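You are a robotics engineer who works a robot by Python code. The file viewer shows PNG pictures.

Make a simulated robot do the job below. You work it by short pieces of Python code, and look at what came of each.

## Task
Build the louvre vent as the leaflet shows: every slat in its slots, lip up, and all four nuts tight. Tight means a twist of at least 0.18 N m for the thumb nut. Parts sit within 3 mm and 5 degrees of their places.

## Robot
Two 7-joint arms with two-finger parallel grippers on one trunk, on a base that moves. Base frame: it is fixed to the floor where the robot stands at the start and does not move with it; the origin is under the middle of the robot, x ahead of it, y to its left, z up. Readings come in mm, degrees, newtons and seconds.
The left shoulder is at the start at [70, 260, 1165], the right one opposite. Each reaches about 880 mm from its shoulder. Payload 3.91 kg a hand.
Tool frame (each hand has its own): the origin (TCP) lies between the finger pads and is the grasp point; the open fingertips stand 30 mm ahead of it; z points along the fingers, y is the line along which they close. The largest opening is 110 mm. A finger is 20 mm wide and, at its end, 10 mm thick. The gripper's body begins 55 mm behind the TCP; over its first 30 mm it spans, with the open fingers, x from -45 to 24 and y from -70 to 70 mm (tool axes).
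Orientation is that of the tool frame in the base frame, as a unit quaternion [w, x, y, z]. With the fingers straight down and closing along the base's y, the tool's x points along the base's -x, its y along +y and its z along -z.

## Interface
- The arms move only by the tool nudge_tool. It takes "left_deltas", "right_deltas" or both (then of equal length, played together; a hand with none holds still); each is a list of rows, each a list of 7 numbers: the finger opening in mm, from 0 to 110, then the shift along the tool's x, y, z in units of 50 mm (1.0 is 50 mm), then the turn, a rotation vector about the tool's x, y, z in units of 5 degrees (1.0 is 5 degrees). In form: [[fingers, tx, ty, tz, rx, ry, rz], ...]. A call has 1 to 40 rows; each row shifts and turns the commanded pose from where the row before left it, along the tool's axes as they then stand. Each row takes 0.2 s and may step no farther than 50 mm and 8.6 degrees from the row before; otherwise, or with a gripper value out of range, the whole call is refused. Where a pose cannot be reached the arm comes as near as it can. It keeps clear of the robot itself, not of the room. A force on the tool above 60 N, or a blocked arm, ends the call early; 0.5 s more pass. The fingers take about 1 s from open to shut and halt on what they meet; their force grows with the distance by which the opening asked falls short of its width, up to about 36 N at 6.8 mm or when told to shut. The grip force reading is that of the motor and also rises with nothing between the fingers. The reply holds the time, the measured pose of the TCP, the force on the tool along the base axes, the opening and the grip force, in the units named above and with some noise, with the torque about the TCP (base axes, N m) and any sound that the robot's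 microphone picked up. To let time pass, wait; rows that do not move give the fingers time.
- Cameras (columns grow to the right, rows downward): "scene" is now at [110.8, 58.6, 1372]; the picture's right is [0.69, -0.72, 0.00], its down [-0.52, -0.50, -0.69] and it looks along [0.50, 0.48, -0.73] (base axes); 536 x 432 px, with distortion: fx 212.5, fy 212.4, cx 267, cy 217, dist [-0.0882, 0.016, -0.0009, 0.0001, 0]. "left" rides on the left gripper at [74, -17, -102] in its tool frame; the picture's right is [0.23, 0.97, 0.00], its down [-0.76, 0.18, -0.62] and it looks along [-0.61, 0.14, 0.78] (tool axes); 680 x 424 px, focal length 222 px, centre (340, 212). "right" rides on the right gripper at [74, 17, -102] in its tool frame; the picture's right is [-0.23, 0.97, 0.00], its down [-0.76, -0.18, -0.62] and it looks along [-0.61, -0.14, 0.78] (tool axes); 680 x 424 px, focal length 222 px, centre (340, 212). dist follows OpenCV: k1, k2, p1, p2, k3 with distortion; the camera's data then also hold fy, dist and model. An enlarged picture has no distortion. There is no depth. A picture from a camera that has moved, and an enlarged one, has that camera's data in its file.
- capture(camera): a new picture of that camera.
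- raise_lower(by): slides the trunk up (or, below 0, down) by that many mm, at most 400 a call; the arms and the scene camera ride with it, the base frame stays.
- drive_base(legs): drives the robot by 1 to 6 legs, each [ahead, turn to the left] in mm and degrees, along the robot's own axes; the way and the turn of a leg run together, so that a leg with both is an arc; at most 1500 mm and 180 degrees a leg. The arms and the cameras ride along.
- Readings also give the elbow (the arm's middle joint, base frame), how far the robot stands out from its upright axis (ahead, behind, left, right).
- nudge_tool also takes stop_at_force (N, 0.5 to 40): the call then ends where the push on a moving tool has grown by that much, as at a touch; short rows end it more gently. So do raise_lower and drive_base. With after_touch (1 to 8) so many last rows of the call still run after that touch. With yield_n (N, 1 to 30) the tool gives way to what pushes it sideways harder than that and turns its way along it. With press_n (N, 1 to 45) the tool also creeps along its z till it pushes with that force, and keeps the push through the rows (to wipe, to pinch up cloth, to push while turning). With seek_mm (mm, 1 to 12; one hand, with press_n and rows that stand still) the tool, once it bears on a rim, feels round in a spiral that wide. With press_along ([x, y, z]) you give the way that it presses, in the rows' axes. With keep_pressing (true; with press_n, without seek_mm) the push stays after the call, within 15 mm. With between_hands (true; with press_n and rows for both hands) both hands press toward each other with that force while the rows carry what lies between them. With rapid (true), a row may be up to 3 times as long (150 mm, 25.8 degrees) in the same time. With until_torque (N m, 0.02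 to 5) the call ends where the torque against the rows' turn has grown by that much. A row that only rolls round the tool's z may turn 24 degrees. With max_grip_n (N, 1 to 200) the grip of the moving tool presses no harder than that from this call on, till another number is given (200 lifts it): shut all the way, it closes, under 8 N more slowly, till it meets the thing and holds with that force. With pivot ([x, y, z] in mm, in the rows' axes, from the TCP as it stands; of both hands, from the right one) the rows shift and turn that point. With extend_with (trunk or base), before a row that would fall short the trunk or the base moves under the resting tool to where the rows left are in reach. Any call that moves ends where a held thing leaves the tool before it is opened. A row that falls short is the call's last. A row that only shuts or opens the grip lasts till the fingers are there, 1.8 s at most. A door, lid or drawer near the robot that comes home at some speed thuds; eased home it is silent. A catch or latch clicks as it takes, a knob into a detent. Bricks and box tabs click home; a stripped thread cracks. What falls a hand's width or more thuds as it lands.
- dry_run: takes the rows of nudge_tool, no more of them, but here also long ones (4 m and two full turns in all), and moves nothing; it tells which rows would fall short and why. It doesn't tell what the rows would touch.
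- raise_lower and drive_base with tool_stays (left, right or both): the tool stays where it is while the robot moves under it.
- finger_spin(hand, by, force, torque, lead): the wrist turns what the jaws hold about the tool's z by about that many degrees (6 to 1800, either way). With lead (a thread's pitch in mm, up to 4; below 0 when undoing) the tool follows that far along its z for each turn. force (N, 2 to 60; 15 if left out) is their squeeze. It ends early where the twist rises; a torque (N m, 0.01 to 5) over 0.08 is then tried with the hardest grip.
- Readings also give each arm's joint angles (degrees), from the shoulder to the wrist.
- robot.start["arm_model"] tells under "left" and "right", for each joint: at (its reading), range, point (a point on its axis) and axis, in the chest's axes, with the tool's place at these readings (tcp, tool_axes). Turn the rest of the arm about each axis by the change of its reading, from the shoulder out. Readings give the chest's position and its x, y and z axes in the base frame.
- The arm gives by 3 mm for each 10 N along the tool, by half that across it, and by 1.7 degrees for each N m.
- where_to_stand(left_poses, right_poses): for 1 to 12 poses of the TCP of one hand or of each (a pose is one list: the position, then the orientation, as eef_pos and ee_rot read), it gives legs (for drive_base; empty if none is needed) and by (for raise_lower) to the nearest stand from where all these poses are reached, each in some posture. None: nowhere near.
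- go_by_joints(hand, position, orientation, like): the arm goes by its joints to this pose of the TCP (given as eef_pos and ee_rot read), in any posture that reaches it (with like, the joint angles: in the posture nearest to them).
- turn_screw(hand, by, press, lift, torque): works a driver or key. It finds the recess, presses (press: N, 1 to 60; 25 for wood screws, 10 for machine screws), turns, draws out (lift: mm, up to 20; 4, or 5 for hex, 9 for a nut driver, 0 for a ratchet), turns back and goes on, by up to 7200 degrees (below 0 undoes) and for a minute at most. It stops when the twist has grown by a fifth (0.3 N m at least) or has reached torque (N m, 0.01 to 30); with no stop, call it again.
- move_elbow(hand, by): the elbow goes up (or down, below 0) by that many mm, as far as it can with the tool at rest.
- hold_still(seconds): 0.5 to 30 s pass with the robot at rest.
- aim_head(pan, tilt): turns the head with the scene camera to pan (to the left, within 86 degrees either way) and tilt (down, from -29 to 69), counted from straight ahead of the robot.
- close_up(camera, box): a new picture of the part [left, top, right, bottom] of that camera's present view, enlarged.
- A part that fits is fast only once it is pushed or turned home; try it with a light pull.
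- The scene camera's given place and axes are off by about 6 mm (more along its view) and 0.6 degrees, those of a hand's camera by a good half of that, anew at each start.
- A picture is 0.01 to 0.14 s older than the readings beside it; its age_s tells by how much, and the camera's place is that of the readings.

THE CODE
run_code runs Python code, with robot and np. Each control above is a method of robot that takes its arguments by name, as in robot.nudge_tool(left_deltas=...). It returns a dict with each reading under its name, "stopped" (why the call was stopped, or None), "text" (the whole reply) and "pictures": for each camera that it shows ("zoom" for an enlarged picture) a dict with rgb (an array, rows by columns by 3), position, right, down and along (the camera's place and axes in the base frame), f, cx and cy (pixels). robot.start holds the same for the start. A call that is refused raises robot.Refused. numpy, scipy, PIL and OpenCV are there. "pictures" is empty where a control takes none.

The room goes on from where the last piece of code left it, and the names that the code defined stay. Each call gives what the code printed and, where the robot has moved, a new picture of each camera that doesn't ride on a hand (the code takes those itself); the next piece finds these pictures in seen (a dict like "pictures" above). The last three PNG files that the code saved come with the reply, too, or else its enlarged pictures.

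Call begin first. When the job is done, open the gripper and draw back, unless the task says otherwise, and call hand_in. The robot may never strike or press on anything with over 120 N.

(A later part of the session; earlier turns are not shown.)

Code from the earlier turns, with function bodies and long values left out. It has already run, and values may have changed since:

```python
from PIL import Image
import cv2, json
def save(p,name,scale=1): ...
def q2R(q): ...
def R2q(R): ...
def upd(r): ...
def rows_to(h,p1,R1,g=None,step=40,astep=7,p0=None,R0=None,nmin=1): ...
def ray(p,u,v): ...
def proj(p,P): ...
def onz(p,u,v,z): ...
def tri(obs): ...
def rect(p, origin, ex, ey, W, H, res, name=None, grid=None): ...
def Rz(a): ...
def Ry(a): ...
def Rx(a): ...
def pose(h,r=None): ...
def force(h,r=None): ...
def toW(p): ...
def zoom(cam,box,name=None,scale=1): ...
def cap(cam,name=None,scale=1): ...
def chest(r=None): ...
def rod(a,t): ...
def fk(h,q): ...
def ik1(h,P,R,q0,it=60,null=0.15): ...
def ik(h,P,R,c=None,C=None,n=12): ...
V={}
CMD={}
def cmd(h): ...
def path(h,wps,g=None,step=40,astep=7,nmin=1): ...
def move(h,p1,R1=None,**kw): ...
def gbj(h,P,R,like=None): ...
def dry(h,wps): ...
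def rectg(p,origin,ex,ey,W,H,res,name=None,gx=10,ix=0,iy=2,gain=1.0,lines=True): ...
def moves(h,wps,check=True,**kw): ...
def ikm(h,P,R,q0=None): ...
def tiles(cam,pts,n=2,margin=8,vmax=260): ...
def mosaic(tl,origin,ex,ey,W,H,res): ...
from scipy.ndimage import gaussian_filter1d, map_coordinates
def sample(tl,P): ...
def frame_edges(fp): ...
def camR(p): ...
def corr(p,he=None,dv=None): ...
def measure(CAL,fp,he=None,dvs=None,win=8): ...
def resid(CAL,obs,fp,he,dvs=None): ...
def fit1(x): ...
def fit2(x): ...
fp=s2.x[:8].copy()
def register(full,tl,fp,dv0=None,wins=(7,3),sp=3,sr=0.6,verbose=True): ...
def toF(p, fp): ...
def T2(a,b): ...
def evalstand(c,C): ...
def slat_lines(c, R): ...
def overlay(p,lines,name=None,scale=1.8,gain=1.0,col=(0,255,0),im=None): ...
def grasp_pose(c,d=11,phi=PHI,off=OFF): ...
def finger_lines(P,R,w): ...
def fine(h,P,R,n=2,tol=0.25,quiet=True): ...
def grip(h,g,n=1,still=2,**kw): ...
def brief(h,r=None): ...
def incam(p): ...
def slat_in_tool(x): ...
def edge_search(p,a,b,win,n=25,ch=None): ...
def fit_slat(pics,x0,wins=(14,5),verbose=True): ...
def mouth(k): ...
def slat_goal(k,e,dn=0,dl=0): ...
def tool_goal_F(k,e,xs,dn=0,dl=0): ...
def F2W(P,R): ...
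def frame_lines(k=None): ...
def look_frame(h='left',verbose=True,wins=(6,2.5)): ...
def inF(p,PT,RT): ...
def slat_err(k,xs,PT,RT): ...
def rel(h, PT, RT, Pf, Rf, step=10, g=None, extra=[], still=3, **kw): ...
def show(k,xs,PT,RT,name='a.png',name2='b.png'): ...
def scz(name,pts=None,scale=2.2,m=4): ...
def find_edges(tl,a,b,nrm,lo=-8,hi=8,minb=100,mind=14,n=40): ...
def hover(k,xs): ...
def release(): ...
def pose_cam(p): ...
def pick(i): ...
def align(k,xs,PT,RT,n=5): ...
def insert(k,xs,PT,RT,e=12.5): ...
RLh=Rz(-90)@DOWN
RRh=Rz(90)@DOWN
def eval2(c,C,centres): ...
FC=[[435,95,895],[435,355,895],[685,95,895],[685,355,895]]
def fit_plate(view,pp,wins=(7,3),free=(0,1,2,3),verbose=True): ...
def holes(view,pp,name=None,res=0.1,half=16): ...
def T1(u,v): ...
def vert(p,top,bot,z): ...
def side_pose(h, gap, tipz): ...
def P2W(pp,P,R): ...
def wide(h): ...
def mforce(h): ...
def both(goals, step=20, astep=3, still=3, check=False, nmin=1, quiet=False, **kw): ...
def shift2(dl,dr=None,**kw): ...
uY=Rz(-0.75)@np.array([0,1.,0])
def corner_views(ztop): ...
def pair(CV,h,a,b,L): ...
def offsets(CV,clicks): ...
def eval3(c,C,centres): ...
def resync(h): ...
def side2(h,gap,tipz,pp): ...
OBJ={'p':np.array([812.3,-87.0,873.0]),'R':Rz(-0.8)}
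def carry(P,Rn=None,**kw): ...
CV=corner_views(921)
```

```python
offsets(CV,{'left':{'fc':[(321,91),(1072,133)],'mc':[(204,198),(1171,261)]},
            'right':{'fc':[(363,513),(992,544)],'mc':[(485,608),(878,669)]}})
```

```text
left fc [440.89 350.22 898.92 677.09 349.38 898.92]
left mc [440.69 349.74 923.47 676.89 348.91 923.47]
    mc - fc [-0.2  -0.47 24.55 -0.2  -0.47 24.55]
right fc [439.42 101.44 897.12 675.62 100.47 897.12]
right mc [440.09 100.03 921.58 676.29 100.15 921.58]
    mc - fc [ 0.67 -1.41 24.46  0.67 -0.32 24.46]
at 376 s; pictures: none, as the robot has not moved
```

```python
carry(OBJ['p']+[-0.45,0,-2])
for i in range(9):
    carry(OBJ['p']+[0,0,-1.6])
    if max(mforce('left')[2],mforce('right')[2])>-1.2: print('contact');break
CV=corner_views(907)
```

```text
t 376.6 L [535.5 358.9 940.8] [ 2.1 26.4 -3.5] [0.69 0.16 0.23] R [536.4  90.  940.1] [ -2.1 -26.5  -3.2] [-0.66 -0.04  0.33] None
t 377.5 L [536.4 359.8 939. ] [ 1.8 27.8 -3.6] [0.68 0.17 0.23] R [536.1  90.3 938.3] [ -1.6 -27.1  -3.3] [-0.66 -0.02  0.33] None
t 378.4 L [538.1 357.7 935.5] [ 1.4 26.9 -3.6] [0.69 0.14 0.21] R [536.3  88.7 937.4] [ -1.9 -27.2  -3.6] [-0.7  -0.01  0.25] None
t 379.3 L [536.8 359.2 935.4] [ 2.  26.5 -3.1] [0.67 0.16 0.18] R [536.   89.6 936.3] [ -2.  -26.9  -3.3] [-0.64  0.02  0.23] None
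t 380.2 L [535.5 359.1 933.1] [ 1.7 26.1 -3.2] [0.65 0.14 0.2 ] R [536.3  90.6 934.1] [ -1.9 -26.   -3.7] [-0.66 -0.03  0.3 ] None
t 381.1 L [536.7 359.4 932.4] [ 2.1 26.8 -3.5] [0.67 0.13 0.2 ] R [535.9  90.7 931.8] [ -2.  -26.9  -3.4] [-0.65  0.02  0.29] None
t 382.3 L [537.3 359.3 930. ] [ 2.3 26.1 -3.5] [0.69 0.16 0.24] R [535.7  89.4 930.5] [ -2.2 -26.   -3.4] [-0.67 -0.02  0.34] None
t 383.2 L [537.5 359.9 928.4] [ 2.3 27.1 -3.5] [0.65 0.15 0.28] R [536.1  89.7 928.9] [ -2.3 -26.9  -3.2] [-0.69 -0.02  0.34] None
t 384.1 L [536.6 357.2 927.5] [ 2.1 27.7 -2.2] [0.63 0.2  0.33] R [536.5  89.7 928. ] [ -2.3 -27.6  -3.1] [-0.68  0.01  0.35] None
t 385.0 L [536.6 357.2 927.4] [ 1.6 27.6  1.4] [0.63 0.18 0.27] R [536.5  88.6 925.4] [ -2.  -27.5  -3.5] [-0.69  0.02  0.34] None
contact
at 385 s; pictures: scene, a.png
```

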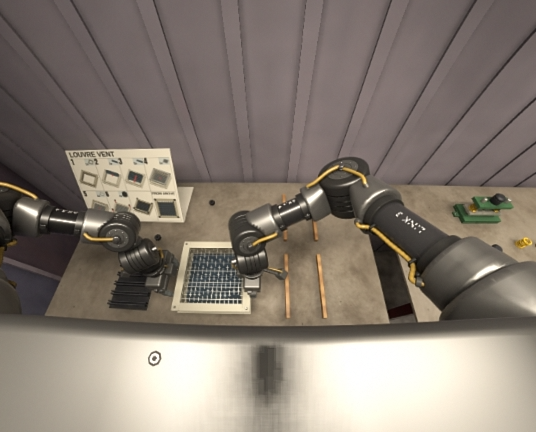

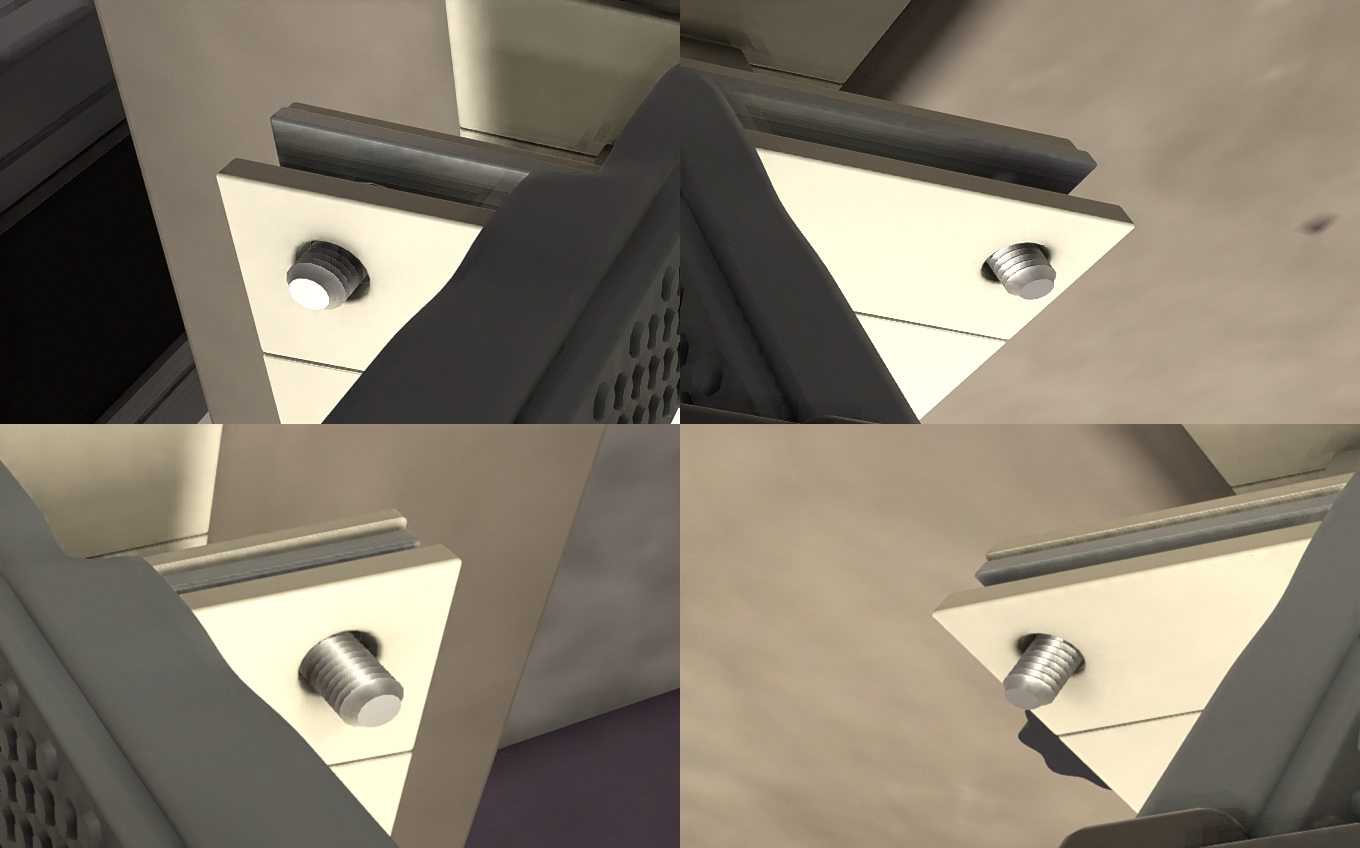

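```python
shift2(np.array([0,0,0.6]),np.array([0,0,0.]))
shift2(9*uY,-9*uY,step=1.2)
shift2(6*uY,-6*uY,step=0.7)
shift2(9*uY,-9*uY,step=4)
CV=corner_views(903)
shift2(np.array([0,10,80.]),np.array([0,-10,80.]),step=15)
r=move('right',[600,-150,1040],RRh,quiet=True)
scz('b.png');
```

```text
t 385.9 L [536.6 357.2 927.4] [ 1.1 27.2  1.2] [0.64 0.15 0.26] R [536.4  88.7 925.3] [ -2.3 -27.3  -3.3] [-0.68  0.02  0.31] None
t 388.5 L [536.6 360.2 926.8] [ 0.7  6.8 -2.9] [ 0.24 -0.1   0.12] R [534.1  88.9 927.3] [-0.2 -6.5 -2.8] [-0.21 -0.09  0.18] None
t 391.0 L [537.4 364.2 927.7] [-0.5 -0.  -0.1] [-0.01  0.03 -0.02] R [535.   85.1 927.5] [0.2 0.4 0.1] [ 0.02  0.   -0.02] None
t 392.3 L [536.6 373.8 927.7] [0.3 0.  0.2] [-0.01  0.04 -0.01] R [534.5  77.  927.5] [-0.1 -0.3  0. ] [ 0.   -0.01  0.  ] None
t 394.2 L [ 536.9  383.2 1007.5] [ 0.  -0.1  0.1] [0.01 0.03 0.01] R [ 534.6   66.1 1007.4] [ 0.  -0.2 -0.3] [-0.01  0.02 -0.02] None
at 396 s; pictures: scene, a.png, b.png
```

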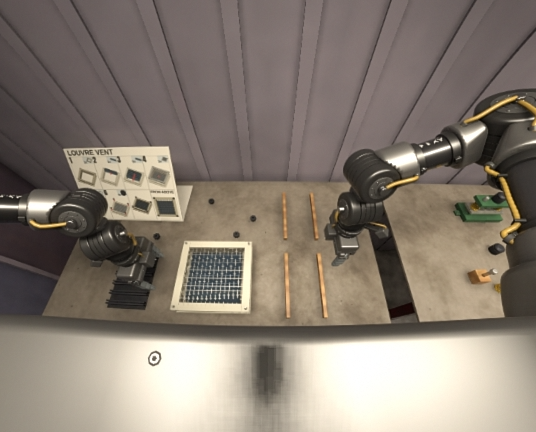

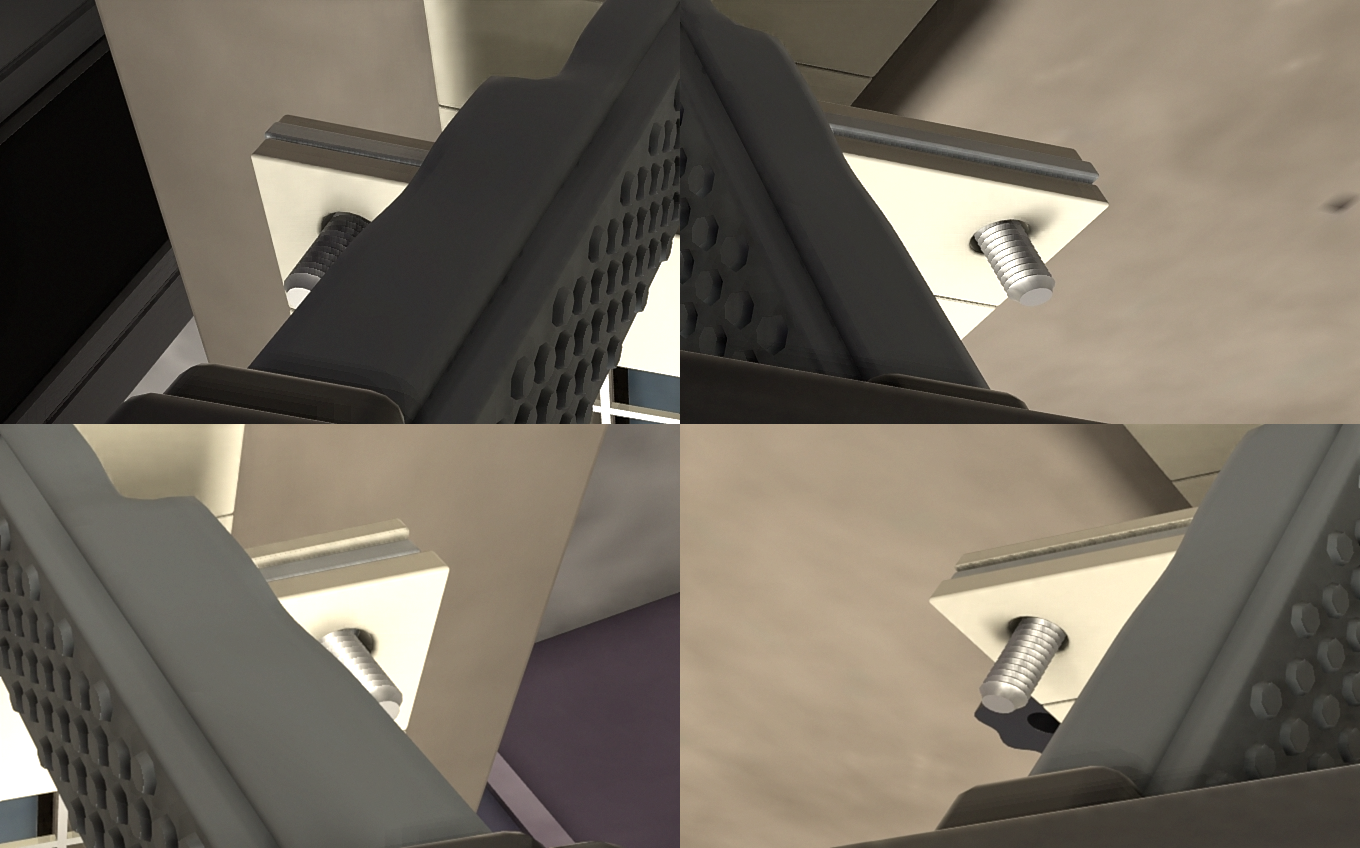

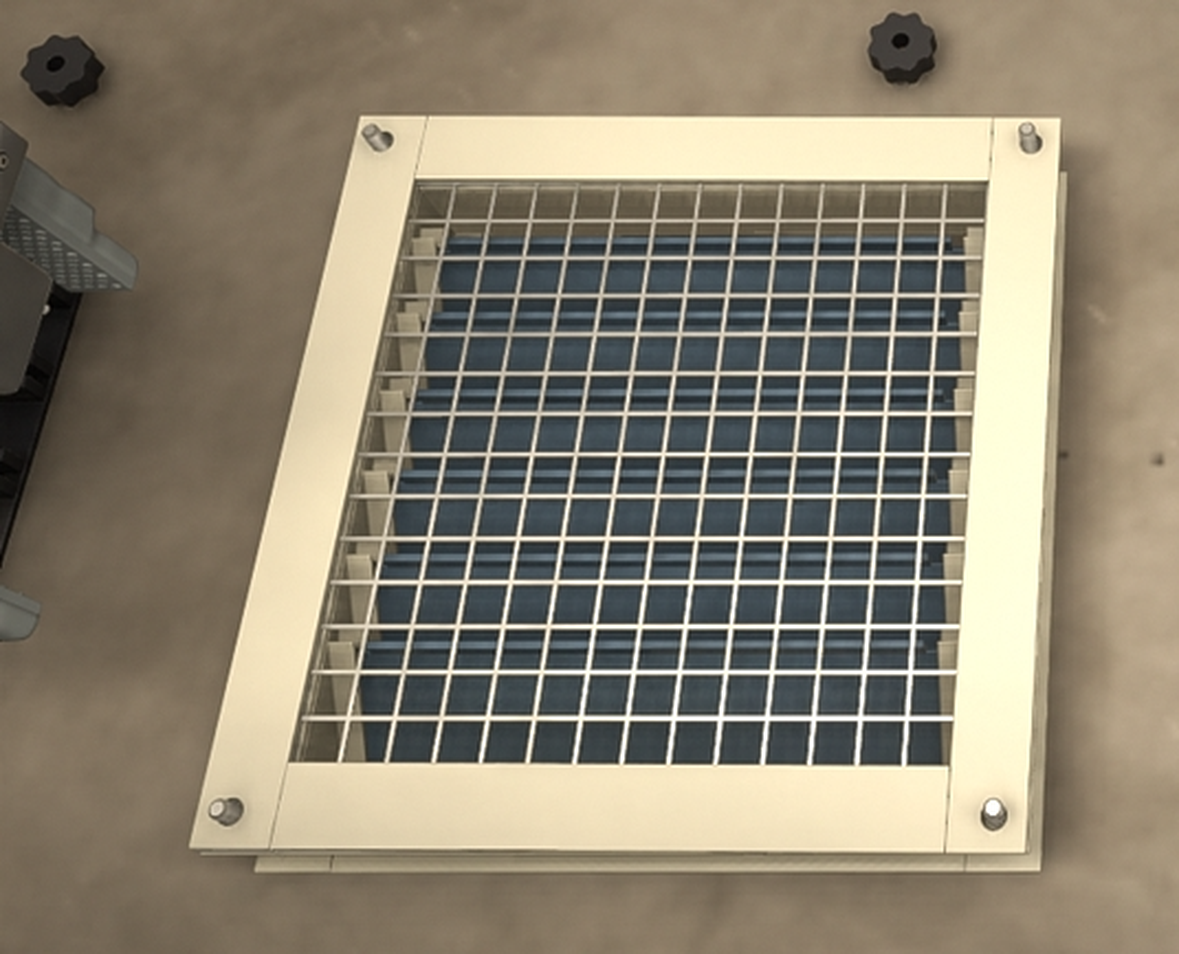

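```python
sc=cap('scene')
z=scz('c.png',[[660,60,860],[660,500,860],[900,60,860],[900,500,860]],scale=2)
for uv in [(157,236),(211,201),(236,235),(252,218)]: print(onz(sc,*uv,862))
resync('left')
Rv=Rx(-40)@RLh
print(ikm('left',[725,230,935],Rv))
r=moves('left',[([700,330,1020],RLh),([740,235,935],Rv)],g=100,still=3)
V['n1']=cap('left','a.png',1.5)
```

```text
[719.8  476.31 862.  ]
[889.11 281.48 862.  ]
[724.27 161.35 862.  ]
[801.75 101.44 862.  ]
(37, [54, 41, -81, 84, -47, 9, 33])
left t 398.9 p [739.3 234.6 935.5] z [-0.006, -0.646, -0.764] y [1.0, -0.005, -0.003] F [ 0.1  1.2 -0.4] M [-0.    0.01  0.02] w 99.8 gf 0.0 stop None q [68, 40, -106, 83, -31, 17, 43] meanF [ 0.1 -0.2 -0.2]
at 399 s; pictures: scene, c.png, a.png
```

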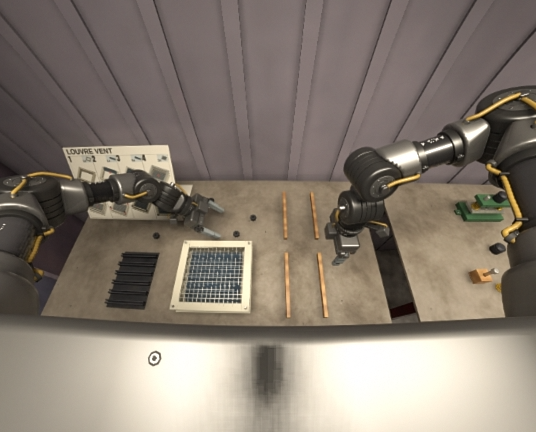

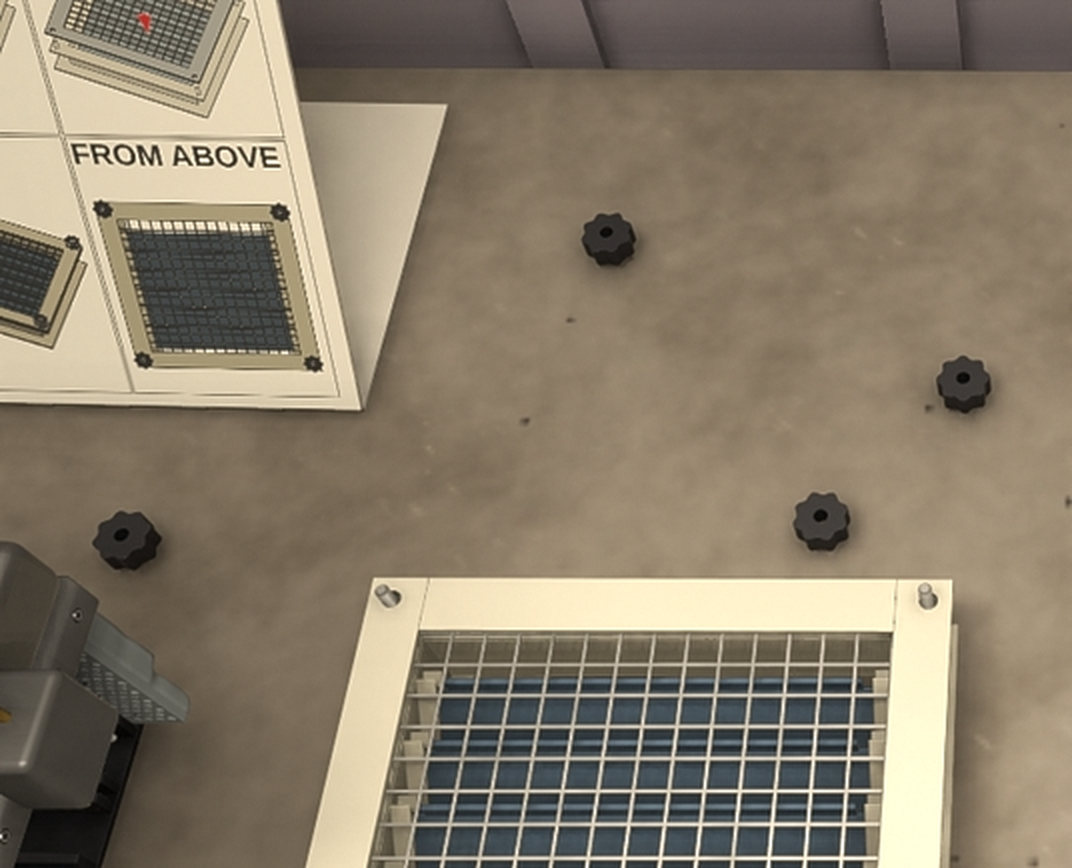

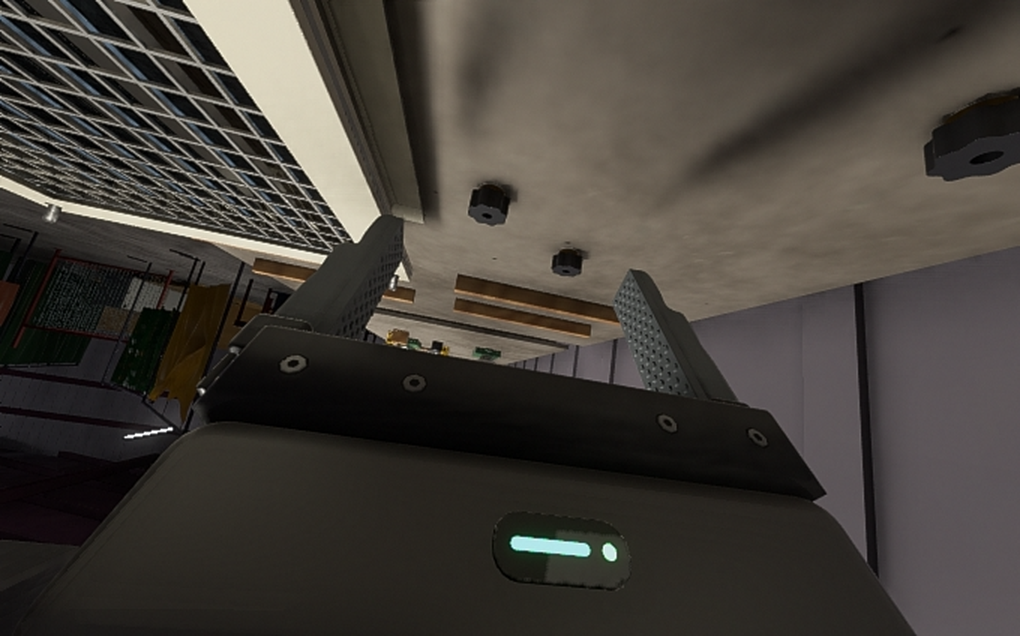

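```python
V['n1z']=zoom('left',[295,112,408,190])
im=np.clip(np.asarray(V['n1z']['rgb'])*2.2,0,255).astype(np.uint8);Image.fromarray(im).resize((1224,763),Image.LANCZOS).save('a.png')
r=moves('left',[([730,200,990],Rx(-15)@RLh),([735,125,935],RLh)],g=50,still=3)
V['n2']=cap('left','c.png')
uv=proj(corr(V['n2']),np.array([720,159,866.]));print(uv)
V['n2z']=zoom('left',[uv[0]-57,uv[1]-35,uv[0]+57,uv[1]+36])
im=np.clip(np.asarray(V['n2z']['rgb'])*2.2,0,255).astype(np.uint8);Image.fromarray(im).resize((1224,763),Image.LANCZOS).save('b.png')
```

```text
left t 401.1 p [733.1 126.5 937.6] z [0.002, -0.003, -1.0] y [1.0, -0.002, 0.002] F [ 0.8  0.2 -0.4] M [-0.03  0.03  0.03] w 49.7 gf 0.1 stop None q [79, 7, -115, 79, -62, -6, 74] meanF [ 0.2 -0.  -0.6]
[334.49 101.94]
at 401 s; pictures: scene, a.png, c.png, b.png
```

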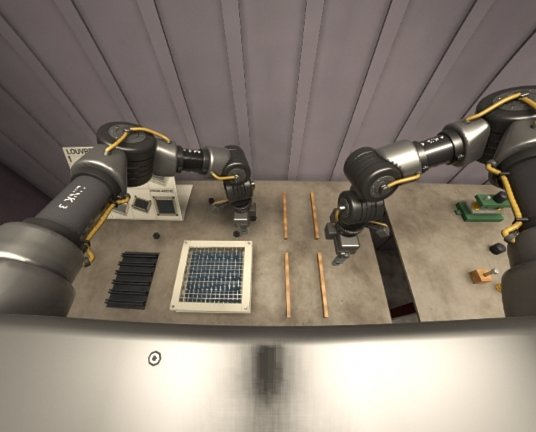

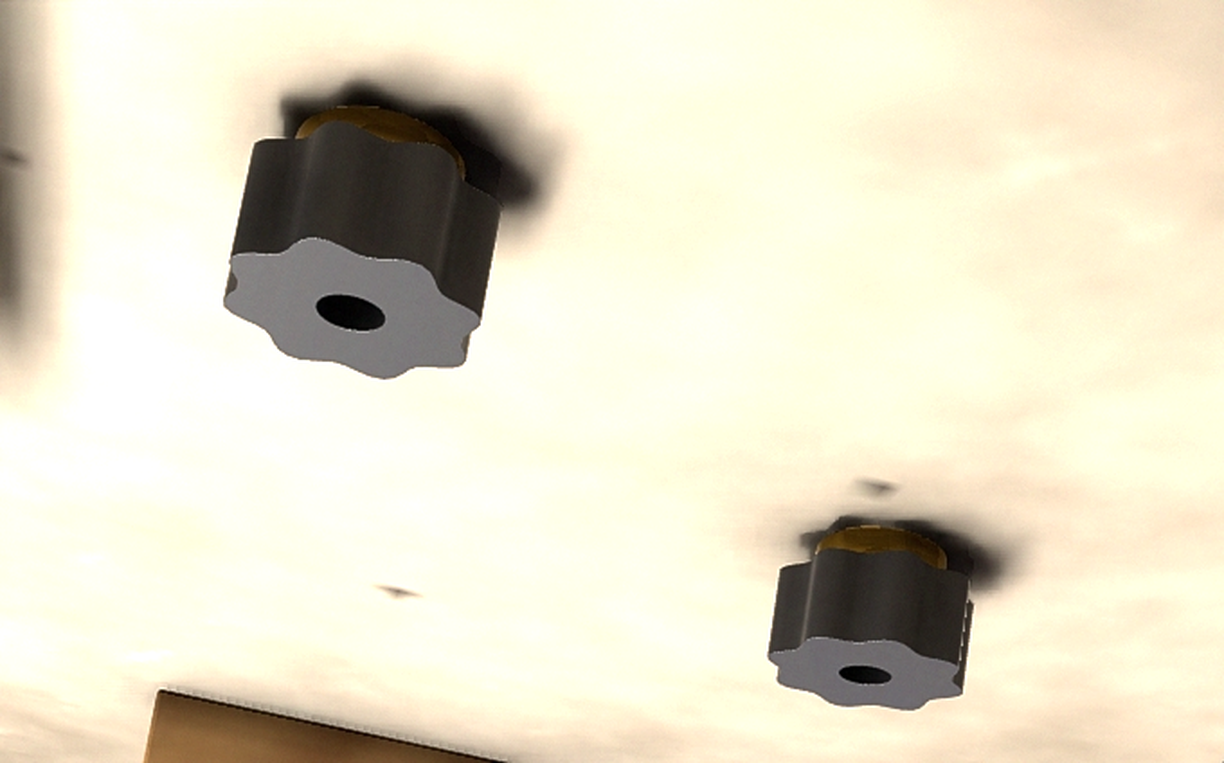

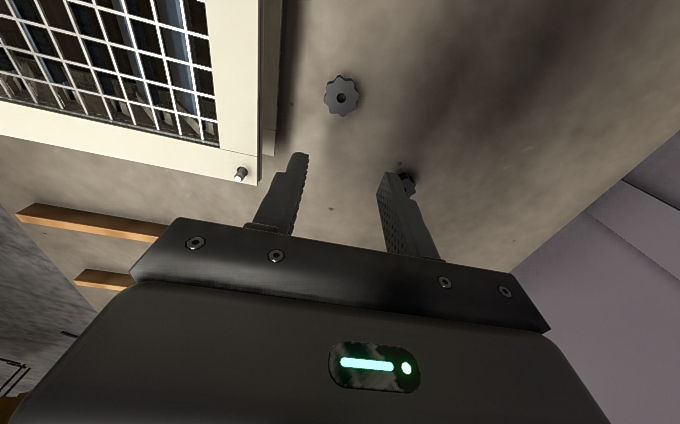

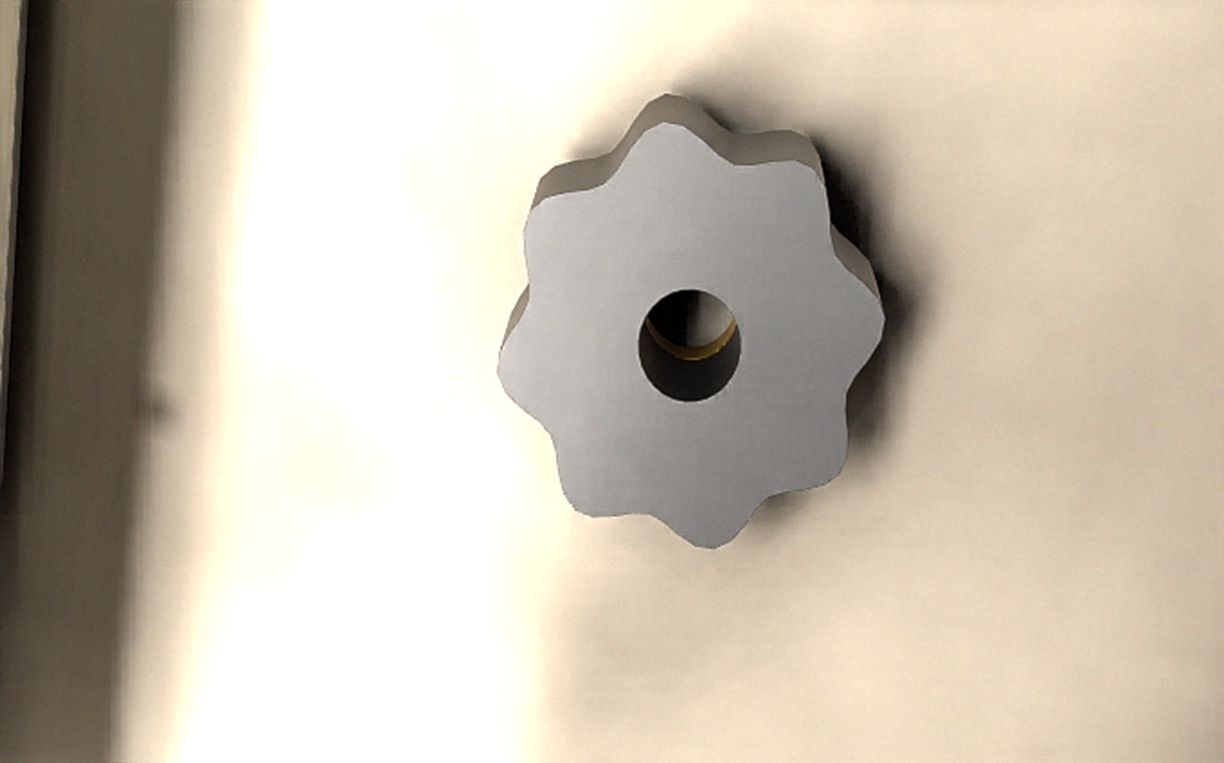

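```python
A=corr(V['n1z']);B=corr(V['n2z'])
Pn,e=tri([(A,*T1(351,312)),(B,*T1(690,345))]);print(Pn,e)
for uv in [(668,123),(812,168),(884,318),(836,476),(708,549),(576,508),(499,370),(533,207),(735,165),(845,385)]:
    d=onz(B,*T1(*uv),Pn[2])-Pn;print(uv,np.linalg.norm(d).round(2),np.degrees(np.arctan2(d[1],d[0])).round(1))
print('hole',np.linalg.norm(onz(B,*T1(639,345),Pn[2])-onz(B,*T1(741,345),Pn[2])))
print('body',vert(A,(314,238),(338,121),Pn[2]))
o,d=ray(A,*T1(382,108));print('collar edge on table',o+d*(850.3-o[2])/d[2]-Pn)
print(onz(A,*T1(865,675),Pn[2]))
```

```text
[723.87 162.82 866.96] [0.26, 0.26]
(668, 123) 12.74 108.4
(812, 168) 12.98 65.0
(884, 318) 13.16 20.0
(836, 476) 13.19 -25.5
(708, 549) 13.14 -70.1
(576, 508) 12.85 -113.2
(499, 370) 12.64 -159.6
(533, 207) 12.73 154.1
(735, 165) 10.83 86.5
(845, 385) 10.96 -0.0
hole 6.788337997428022
body (array([718.99, 174.81, 866.96]), array([719.05, 174.81, 854.95]))
collar edge on table [ -1.1    8.41 -16.66]
[797.46  99.71 866.96]
at 401 s; pictures: none, as the robot has not moved
```

```python
ZN=866.8
def fit_star(p,c0,ex=np.array([1.,0,0]),ey=np.array([0,1.,0]),rng_=5,name=None,arc=None):
    # p: corrected picture; plane through c0 spanned by ex, ey
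    res=0.1;H=24;n=int(2*H/res)
    im=rect(p,c0-H*ex+H*ey,ex,ey,2*H,2*H,res).astype(np.float32)
    g=cv2.GaussianBlur(np.log(im+8),(0,0),1.5)
    gx=np.stack([cv2.Sobel(g[...,k],cv2.CV_32F,1,0) for k in range(3)],-1);gy=-np.stack([cv2.Sobel(g[...,k],cv2.CV_32F,0,1) for k in range(3)],-1)
    gx=gx.mean(-1);gy=gy.mean(-1)
    th=np.radians(np.arange(0,360,3.))
    def score(x):
        r=(11.95+1.05*np.cos(8*(th-x[2])))*x[3];dr=-8.4*np.sin(8*(th-x[2]))*x[3]
        px=x[0]+r*np.cos(th);py=x[1]+r*np.sin(th);nx=r*np.cos(th)+dr*np.sin(th);ny=r*np.sin(th)-dr*np.cos(th);nn=np.hypot(nx,ny)
        s=0
        for w,px,py,nx,ny in [(1,px,py,nx/nn,ny/nn),(0.8,x[0]+3.35*x[3]*np.cos(th),x[1]+3.35*x[3]*np.sin(th),np.cos(th),np.sin(th))]:
            co=[(H-py)/res,(H+px)/res]
            v=np.abs(map_coordinates(gx,co,order=1)*nx+map_coordinates(gy,co,order=1)*ny)
            s+=w*np.tanh(v/0.5).mean()
        return s
    best=[]
    for dx in np.arange(-rng_,rng_+.01,0.35):
        for dy in np.arange(-rng_,rng_+.01,0.35):
            co=[(H-dy-3.35*np.sin(th))/res,(H+dx+3.35*np.cos(th))/res]
            v=np.abs(map_coordinates(gx,co,order=1)*np.cos(th)+map_coordinates(gy,co,order=1)*np.sin(th));best.append((np.tanh(v/0.5).mean(),dx,dy))
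    best.sort(reverse=True)
    cands=[(score([b[1],b[2],a,1]),b[1],b[2],a) for b in best[:12] for a in np.radians(np.arange(0,45,3))]
    _,dx,dy,a=max(cands)
    from scipy.optimize import minimize
    x0_=np.array([dx,dy,a,1]);s=minimize(lambda x:-score(x),x0_,method='Nelder-Mead',options={'initial_simplex':np.vstack([x0_,x0_+np.diag([.2,.2,.03,.01])])})
    x=s.x;out=np.clip(im*2,0,255).astype(np.uint8).copy()
    for r in [(11.95+1.05*np.cos(8*(th-x[2])))*x[3],3.35*x[3]+0*th]:
        pts=np.stack([(H+x[0]+r*np.cos(th))/res,(H-x[1]-r*np.sin(th))/res],1)
        for q in pts[::2]: cv2.circle(out,(int(round(q[0])),int(round(q[1]))),1,(0,255,0),-1)
    if name: Image.fromarray(out).save(name)
    return c0+x[0]*ex+x[1]*ey,np.degrees(x[2])%45,x[3],-s.fun,out
def zoom_at(h,P,hw=57,hh=36):
    full=corr(cap(h));uv=proj(full,np.array(P,float));u=np.clip(uv[0],hw,680-hw);v=np.clip(uv[1],hh,424-hh)
    return zoom(h,[u-hw,v-hh,u+hw,v+hh])
def nut_hover(guess,h='left'):
    g=np.array([guess[0],guess[1],ZN]);p,R=cmd(h)
    moves(h,[([p[0],p[1],max(p[2],975)],None),(g+[15,-45,108],RLh),(g+[15,-45,75],RLh)],g=44,still=3,quiet=True,step=30)
    z=zoom_at(h,g);c,a,sc_,s_,o1=fit_star(corr(z),g,rng_=8);resync(h);print('view1',c,a,sc_,s_)
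    yaw=(a+22.5+22.5)%45-22.5;R=Rz(yaw)@RLh
    move(h,c+[0,0,42],R,still=3,quiet=True,step=15)
    z=zoom_at(h,c);c2,a2,sc2,s2_,o2=fit_star(corr(z),c,rng_=3);print('view2',c2,a2,sc2,s2_)
    pc,Rc=pose_cam(z);print('nut in tool',Rc.T@(c2-pc),'cmd-cam',CMD[h][0]-pc)
    Image.fromarray(np.hstack([o1,o2])).save('a.png')
    return c,c2,R,pc,Rc
c,c2,Rn,pc,Rc=nut_hover([797.5,99.7])
```

```text
view1 [798.14 101.74 866.8 ] 2.7182297881392383 1.0021523927587666 1.6379944362872307
view2 [797.35 100.31 866.8 ] 3.0010394732644086 1.000893051249955 1.7305914995824314
nut in tool [-1.24 -0.87 41.71] cmd-cam [-0.49  0.61  0.29]
at 405 s; pictures: scene, a.png
```

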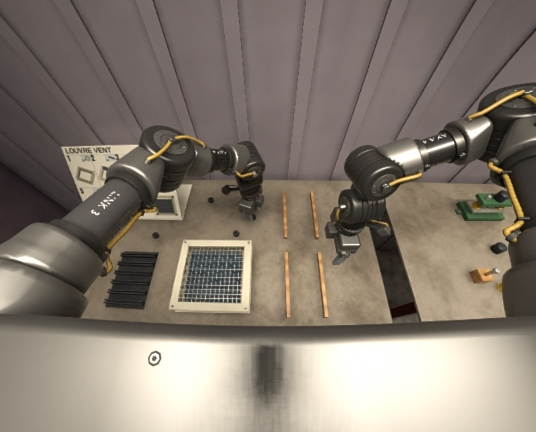

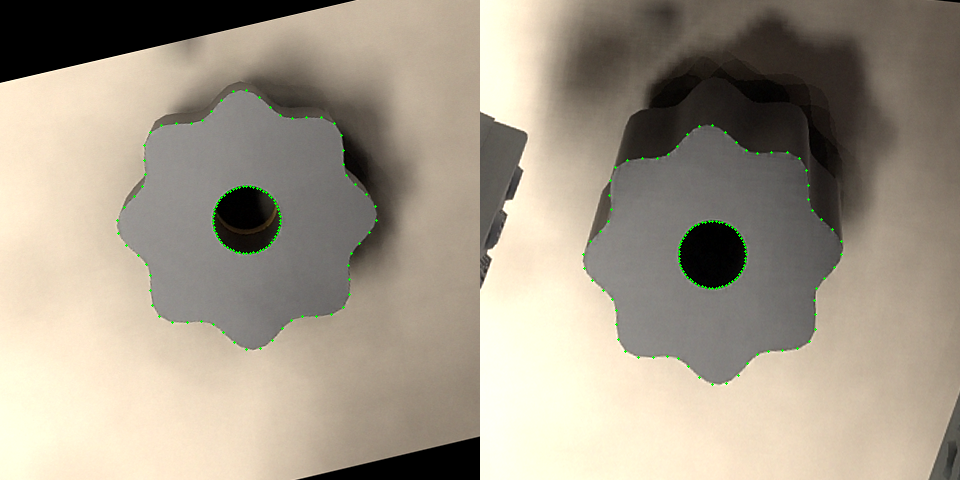

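```python
NUT_T=np.array([0,0.8,16.6])
def nut_in_tool(h,guess,name=None,rng_=2.5):
    p=incam(zoom_tool(h,guess))
    c,a,sc_,s_,o=fit_star(p,np.array(guess,float),np.array([1.,0,0]),np.array([0,1.,0]),rng_=rng_,name=name)
    return c,a,sc_,s_,o
def zoom_tool(h,P,hw=57,hh=36):
    full=incam({'cam':h,'f':222.5,'cx':340.,'cy':212.});uv=proj(full,np.array(P,float));u=np.clip(uv[0],hw,680-hw);v=np.clip(uv[1],hh,424-hh)
    return zoom(h,[u-hw,v-hh,u+hw,v+hh])
def tmove(h,d,**kw):
    p,R=cmd(h);return move(h,p+R@np.array(d,float),R,**kw)
def nut_grasp(c2,pc,Rc,h='left'):
    t=Rc.T@(c2-pc)
    r=tmove(h,t-NUT_T,step=6,stop_at_force=3,still=3)
    if r['stopped']: raise RuntimeError('touch')
    for it in range(3):
        c,a,sc_,s_,o1=nut_in_tool(h,NUT_T);print('in tool',c,a,sc_,s_)
        d=c-NUT_T
        if abs(d[0])<0.3 and abs(d[1])<1: break
        tmove(h,[d[0]*0.8,d[1]*0.8,0],still=2,quiet=True)
    r=grip(h,0,still=2)
    c,a,sc_,s_,o2=nut_in_tool(h,NUT_T);print('gripped',c,a,sc_,s_)
    r=tmove(h,[0,0,-30],step=10,still=2)
    c,a,sc_,s_,o3=nut_in_tool(h,NUT_T);print('lifted',c,a,sc_,s_)
    Image.fromarray(np.hstack([o1,o2,o3])).save('a.png')
    return c
nt=nut_grasp(c2,pc,Rc)
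p,R=cmd('left');scz('b.png',[p+[a,b,-15] for a in (-30,30) for b in (-30,30)],scale=2);
```

```text
left t 406.8 p [795.  102.6 882.8] z [0.0, 0.0, -1.0] y [0.942, -0.336, 0.0] F [ 0.8  0.3 -0.3] M [ 0.02 -0.03  0.  ] w 44.1 gf 0.0 stop None q [75, -6, -127, 48, -53, 10, 44] meanF [ 0.1 -0.2 -0.1]
in tool [-0.79  1.2  16.6 ] 22.559513590517987 1.0000195590458891 1.6164619163747962
in tool [ 0.1   0.61 16.6 ] 22.70485028938792 1.0010106990709007 1.6337252497662202
left t 408.7 p [796.9 100.9 882.8] z [0.0, 0.0, -1.0] y [0.942, -0.336, 0.0] F [-1.2  0.8 -0.3] M [0.04 0.01 0.01] w 24.0 gf 35.8 stop None q [75, -6, -127, 48, -53, 10, 44] meanF [0.  0.1 0.1]
gripped [-0.15  0.79 16.6 ] 22.50360243547518 1.0034572013591967 1.4925097450157911
left t 409.8 p [796.4 100.6 914. ] z [0.0, 0.0, -1.0] y [0.942, -0.336, 0.0] F [ 0.4  0.1 -0.4] M [-0.01 -0.02 -0.02] w 24.0 gf 36.0 stop None q [79, -4, -124, 55, -56, 9, 46] meanF [-0.4  0.2  0.6]
lifted [-0.14  0.77 16.6 ] 23.035887970100564 1.0018482149715 1.5738817055270347
at 410 s; pictures: scene, a.png, b.png
```

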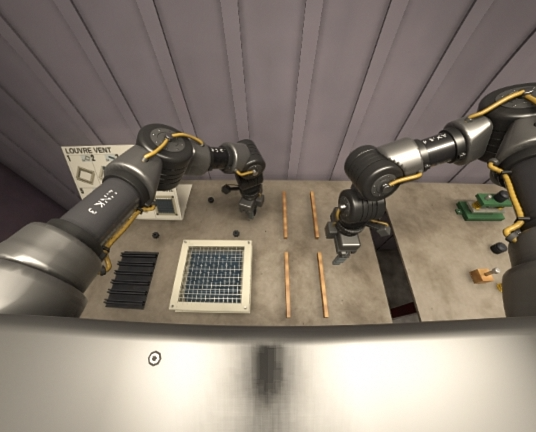

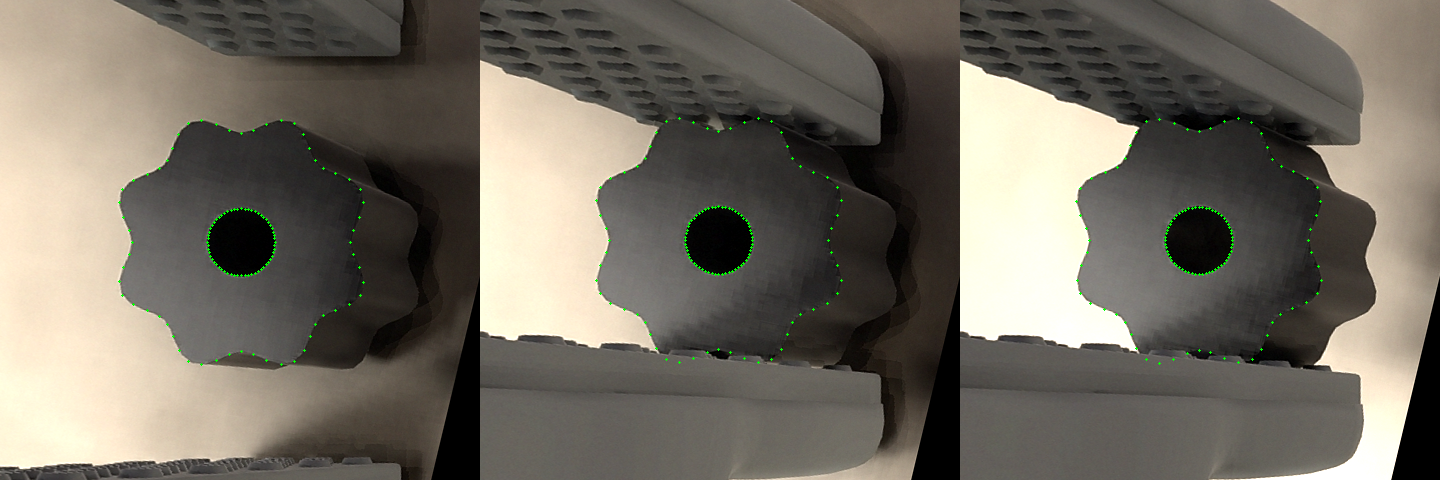

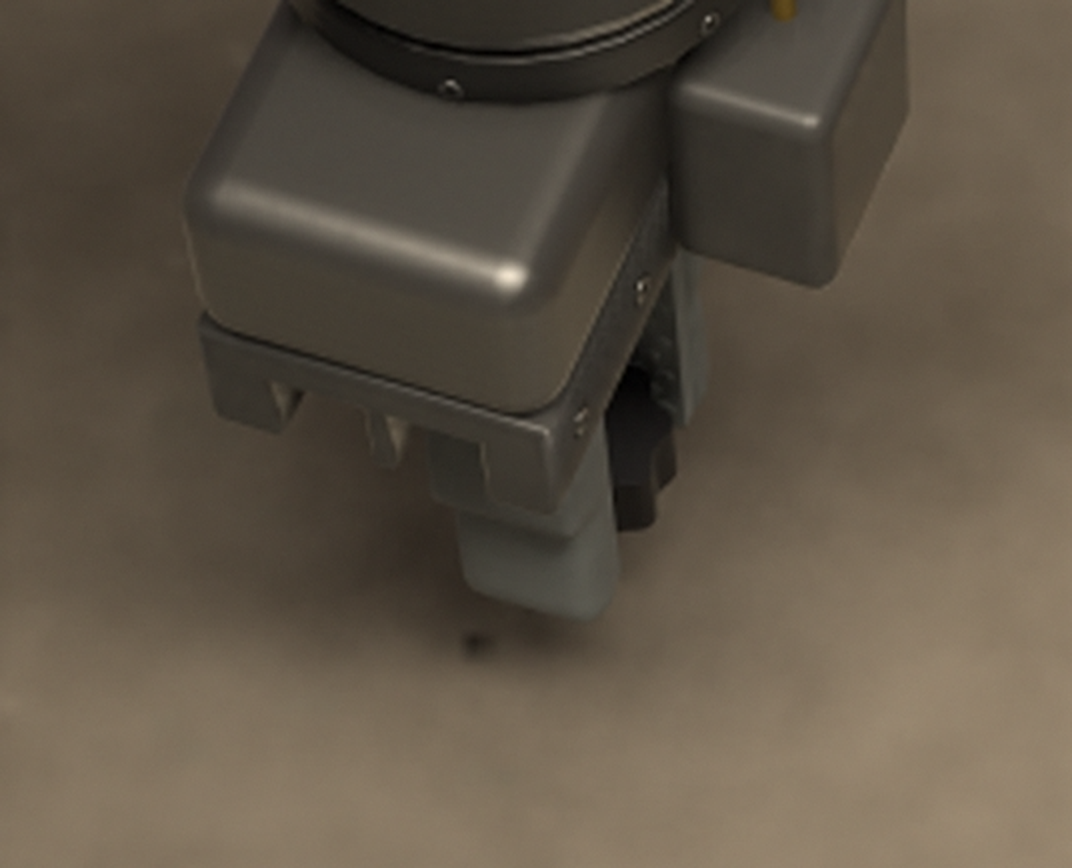

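```python
fp_frame=fp.copy()
moves('left',[([790,110,985],None),([600,215,1030],RLh)],step=30,still=3)
v=tiles('left',FC);fp=fit_plate(v,np.r_[fp_frame[:2],fp_frame[2]+6.5,fp_frame[3:]])
PT,RT,full,tl=look_frame()
def fit_disc(p,c0,r0=2.0,rng_=2.5):
    res=0.04;H=8
    im=rect(p,c0+[-H,H,0],[1,0,0],[0,1,0],2*H,2*H,res).astype(np.float32)
    g=cv2.GaussianBlur(im.mean(2),(0,0),2);gx=cv2.Sobel(g,cv2.CV_32F,1,0);gy=-cv2.Sobel(g,cv2.CV_32F,0,1)
    th=np.radians(np.arange(0,360,4.));best=(-1,)
    for r in (r0-0.1,r0,r0+0.1):
      for dx in np.arange(-rng_,rng_+.01,0.08):
        dy=np.arange(-rng_,rng_+.01,0.08)[:,None]
        co=[(H-dy-r*np.sin(th))/res,(H+dx+r*np.cos(th)+0*dy)/res]
        a=map_coordinates(gx,co,order=1);b=map_coordinates(gy,co,order=1)
        v=(np.tanh(np.abs(a*np.cos(th)+b*np.sin(th))/12)-0.5*np.tanh(np.abs(-a*np.sin(th)+b*np.cos(th))/12)).mean(1);j=v.argmax()
        if v[j]>best[0]: best=(v[j],dx,dy[j,0],r)
    s_,dx,dy,r=best;out=np.clip(im,0,255).astype(np.uint8).copy()
    for t in th[::3]: cv2.circle(out,(int(round((H+dx+r*np.cos(t))/res)),int(round((H-dy-r*np.sin(t))/res))),1,(0,255,0),-1)
    return c0+[dx,dy,0],r,s_,out
HS=11.5
def see_stud(sx,sy,PT,RT,h='left',c0=None):
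    if c0 is None: c0=np.array([sx*108.4,sy*113.4,HS])
    z=zoom_tool(h,RT.T@(c0-PT));p=inF(z,PT,RT);c,r,s_,o=fit_disc(p,c0)
    d=(c-p['position']);print('stud',sx,sy,c,r,round(s_,2),'slope',(d/d[2])[:2]);return c,o,p
outs=[];SV={}
for sx,sy in [(1,1),(-1,1),(1,-1),(-1,-1)]:
    c,o,p=see_stud(sx,sy,PT,RT);outs.append(o);SV[sx,sy]=[(c,p['position'])]
Image.fromarray(np.vstack([np.hstack(outs[:2]),np.hstack(outs[2:])])).save('a.png');save(full,'b.png')
```

```text
left t 412.7 p [ 599.2  215.6 1028.5] z [0.002, 0.004, -1.0] y [1.0, 0.003, 0.002] F [ 0.4 -0.1 -0.4] M [0.   0.01 0.03] w 24.0 gf 36.5 stop None q [89, 23, -116, 126, -69, -16, 101] meanF [-0.3 -0.1  0.2]
left plate [558.07 224.01 902.55  -0.51] edges [(0, 34), (1, 29), (3, 30), (4, 29), (5, 30), (7, 31)] rms 0.06
reg [ 0.26 -0.39  0.04  0.07  0.05 -0.  ] edges [(0, 34), (1, 29), (3, 30), (4, 29), (5, 31), (7, 31)] rms 0.06
stud 1 1 [105.9 110.9  11.5] 1.9 0.0 slope [-0.37 -0.22]
stud -1 1 [-110.9  110.9   11.5] 1.9 0.0 slope [ 0.62 -0.22]
stud 1 -1 [ 107.1 -115.9   11.5] 1.9 0.23 slope [-0.38  0.82]
stud -1 -1 [-107.06 -113.5    11.5 ] 2.0 0.71 slope [0.6  0.81]
at 413 s; pictures: scene, a.png, b.png
```

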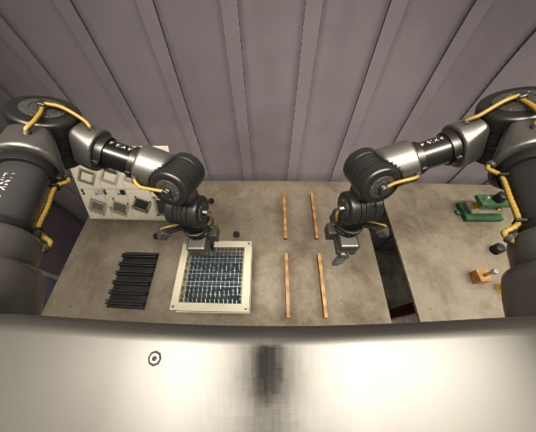

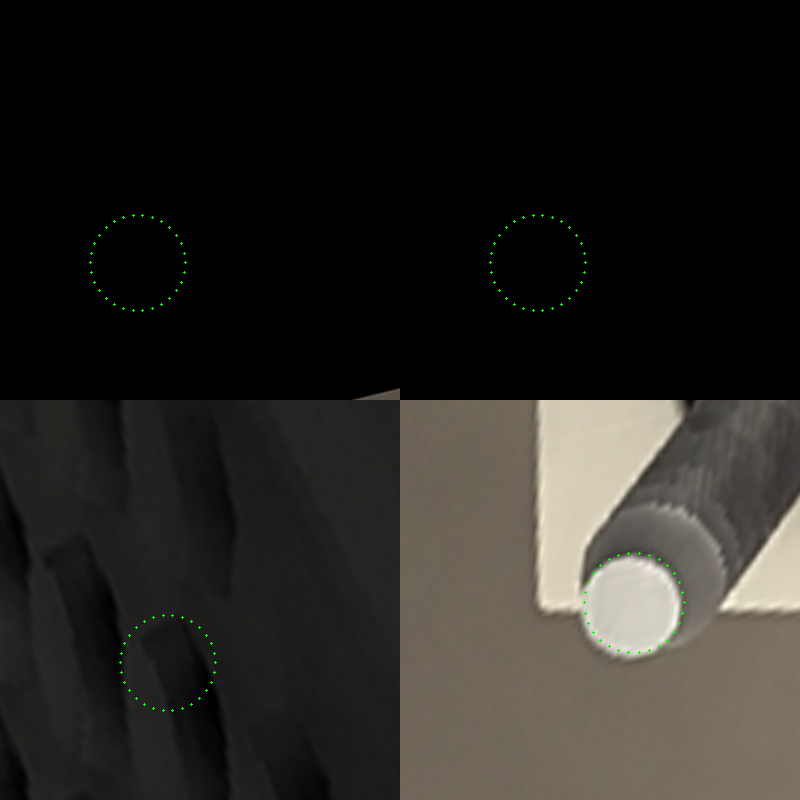

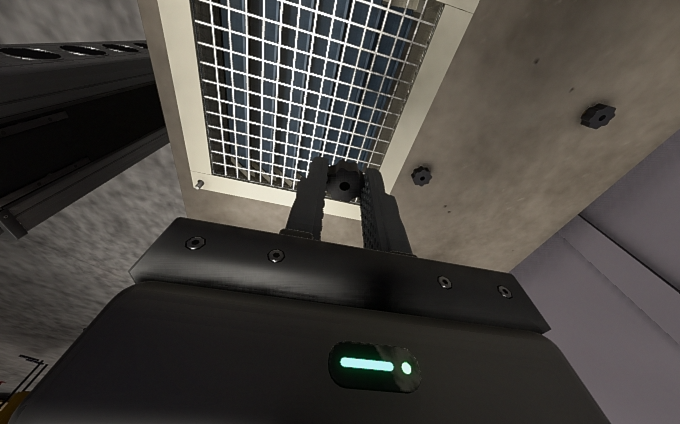

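```python
def look_frame(h='left',verbose=True,wins=(5,2.5)):
    full=cap(h);tl=[zoom(h,b) for b in ([0,0,230,135],[220,0,450,135],[440,0,670,135],[0,125,230,260],[220,125,450,260],[440,125,670,260])]
    dv=register(full,tl,fp,wins=wins,verbose=verbose,sp=2,sr=0.15)
    cf=toF(corr(full,None,dv),fp);ct=incam(full)
    RT=camR(cf)@camR(ct).T;PT=cf['position']-RT@ct['position']
    return PT,RT,full,tl
def survey(sx,sy,nt,Rf=RLh,h='left'):
    c0=np.array([sx*108.4,sy*113.4,HS]);rs=[];outs=[];fs=[]
    for off in ([-45,8,-75],[0,0,-72]):
        Pw,Rw=F2W(c0+Rf@(np.array(off)-[nt[0],nt[1],0]),Rf)
        move(h,Pw,Rw,step=25,still=3,quiet=True)
        PT,RT,full,tl=look_frame(h);c,o,p=see_stud(sx,sy,PT,RT,h);outs.append(o);fs.append(full['rgb'][:280])
        d=c-p['position'];rs.append((p['position'],d/np.linalg.norm(d)))
    A=sum(np.eye(3)-np.outer(d,d) for o,d in rs);b=sum((np.eye(3)-np.outer(d,d))@o for o,d in rs);P=np.linalg.solve(A,b)
    print('tip',P,[np.linalg.norm(np.cross(P-o,d)).round(2) for o,d in rs])
    Image.fromarray(np.hstack(outs)).save('a.png');Image.fromarray(np.vstack(fs).astype(np.uint8)).save('b.png')
    return P,PT,RT
tip,PT,RT=survey(1,-1,nt)
```

```text
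reg [-0.25  0.01 -0.01 -0.01 -0.   -0.06] edges [(0, 8), (3, 40), (4, 6), (7, 25)] rms 0.02
stud 1 -1 [ 109.1  -112.38   11.5 ] 2.1 0.78 slope [-0.06  0.16]
reg [ 0.38 -0.95 -0.61  0.03 -0.01 -0.05] edges [(0, 17), (1, 6), (3, 40), (4, 14), (7, 40)] rms 0.05
stud 1 -1 [ 109.02 -112.38   11.5 ] 2.1 0.79 slope [-0.11  0.42]
tip [ 109.06 -112.4    11.45] [np.float64(0.04), np.float64(0.04)]
at 416 s; pictures: scene, a.png, b.png
```

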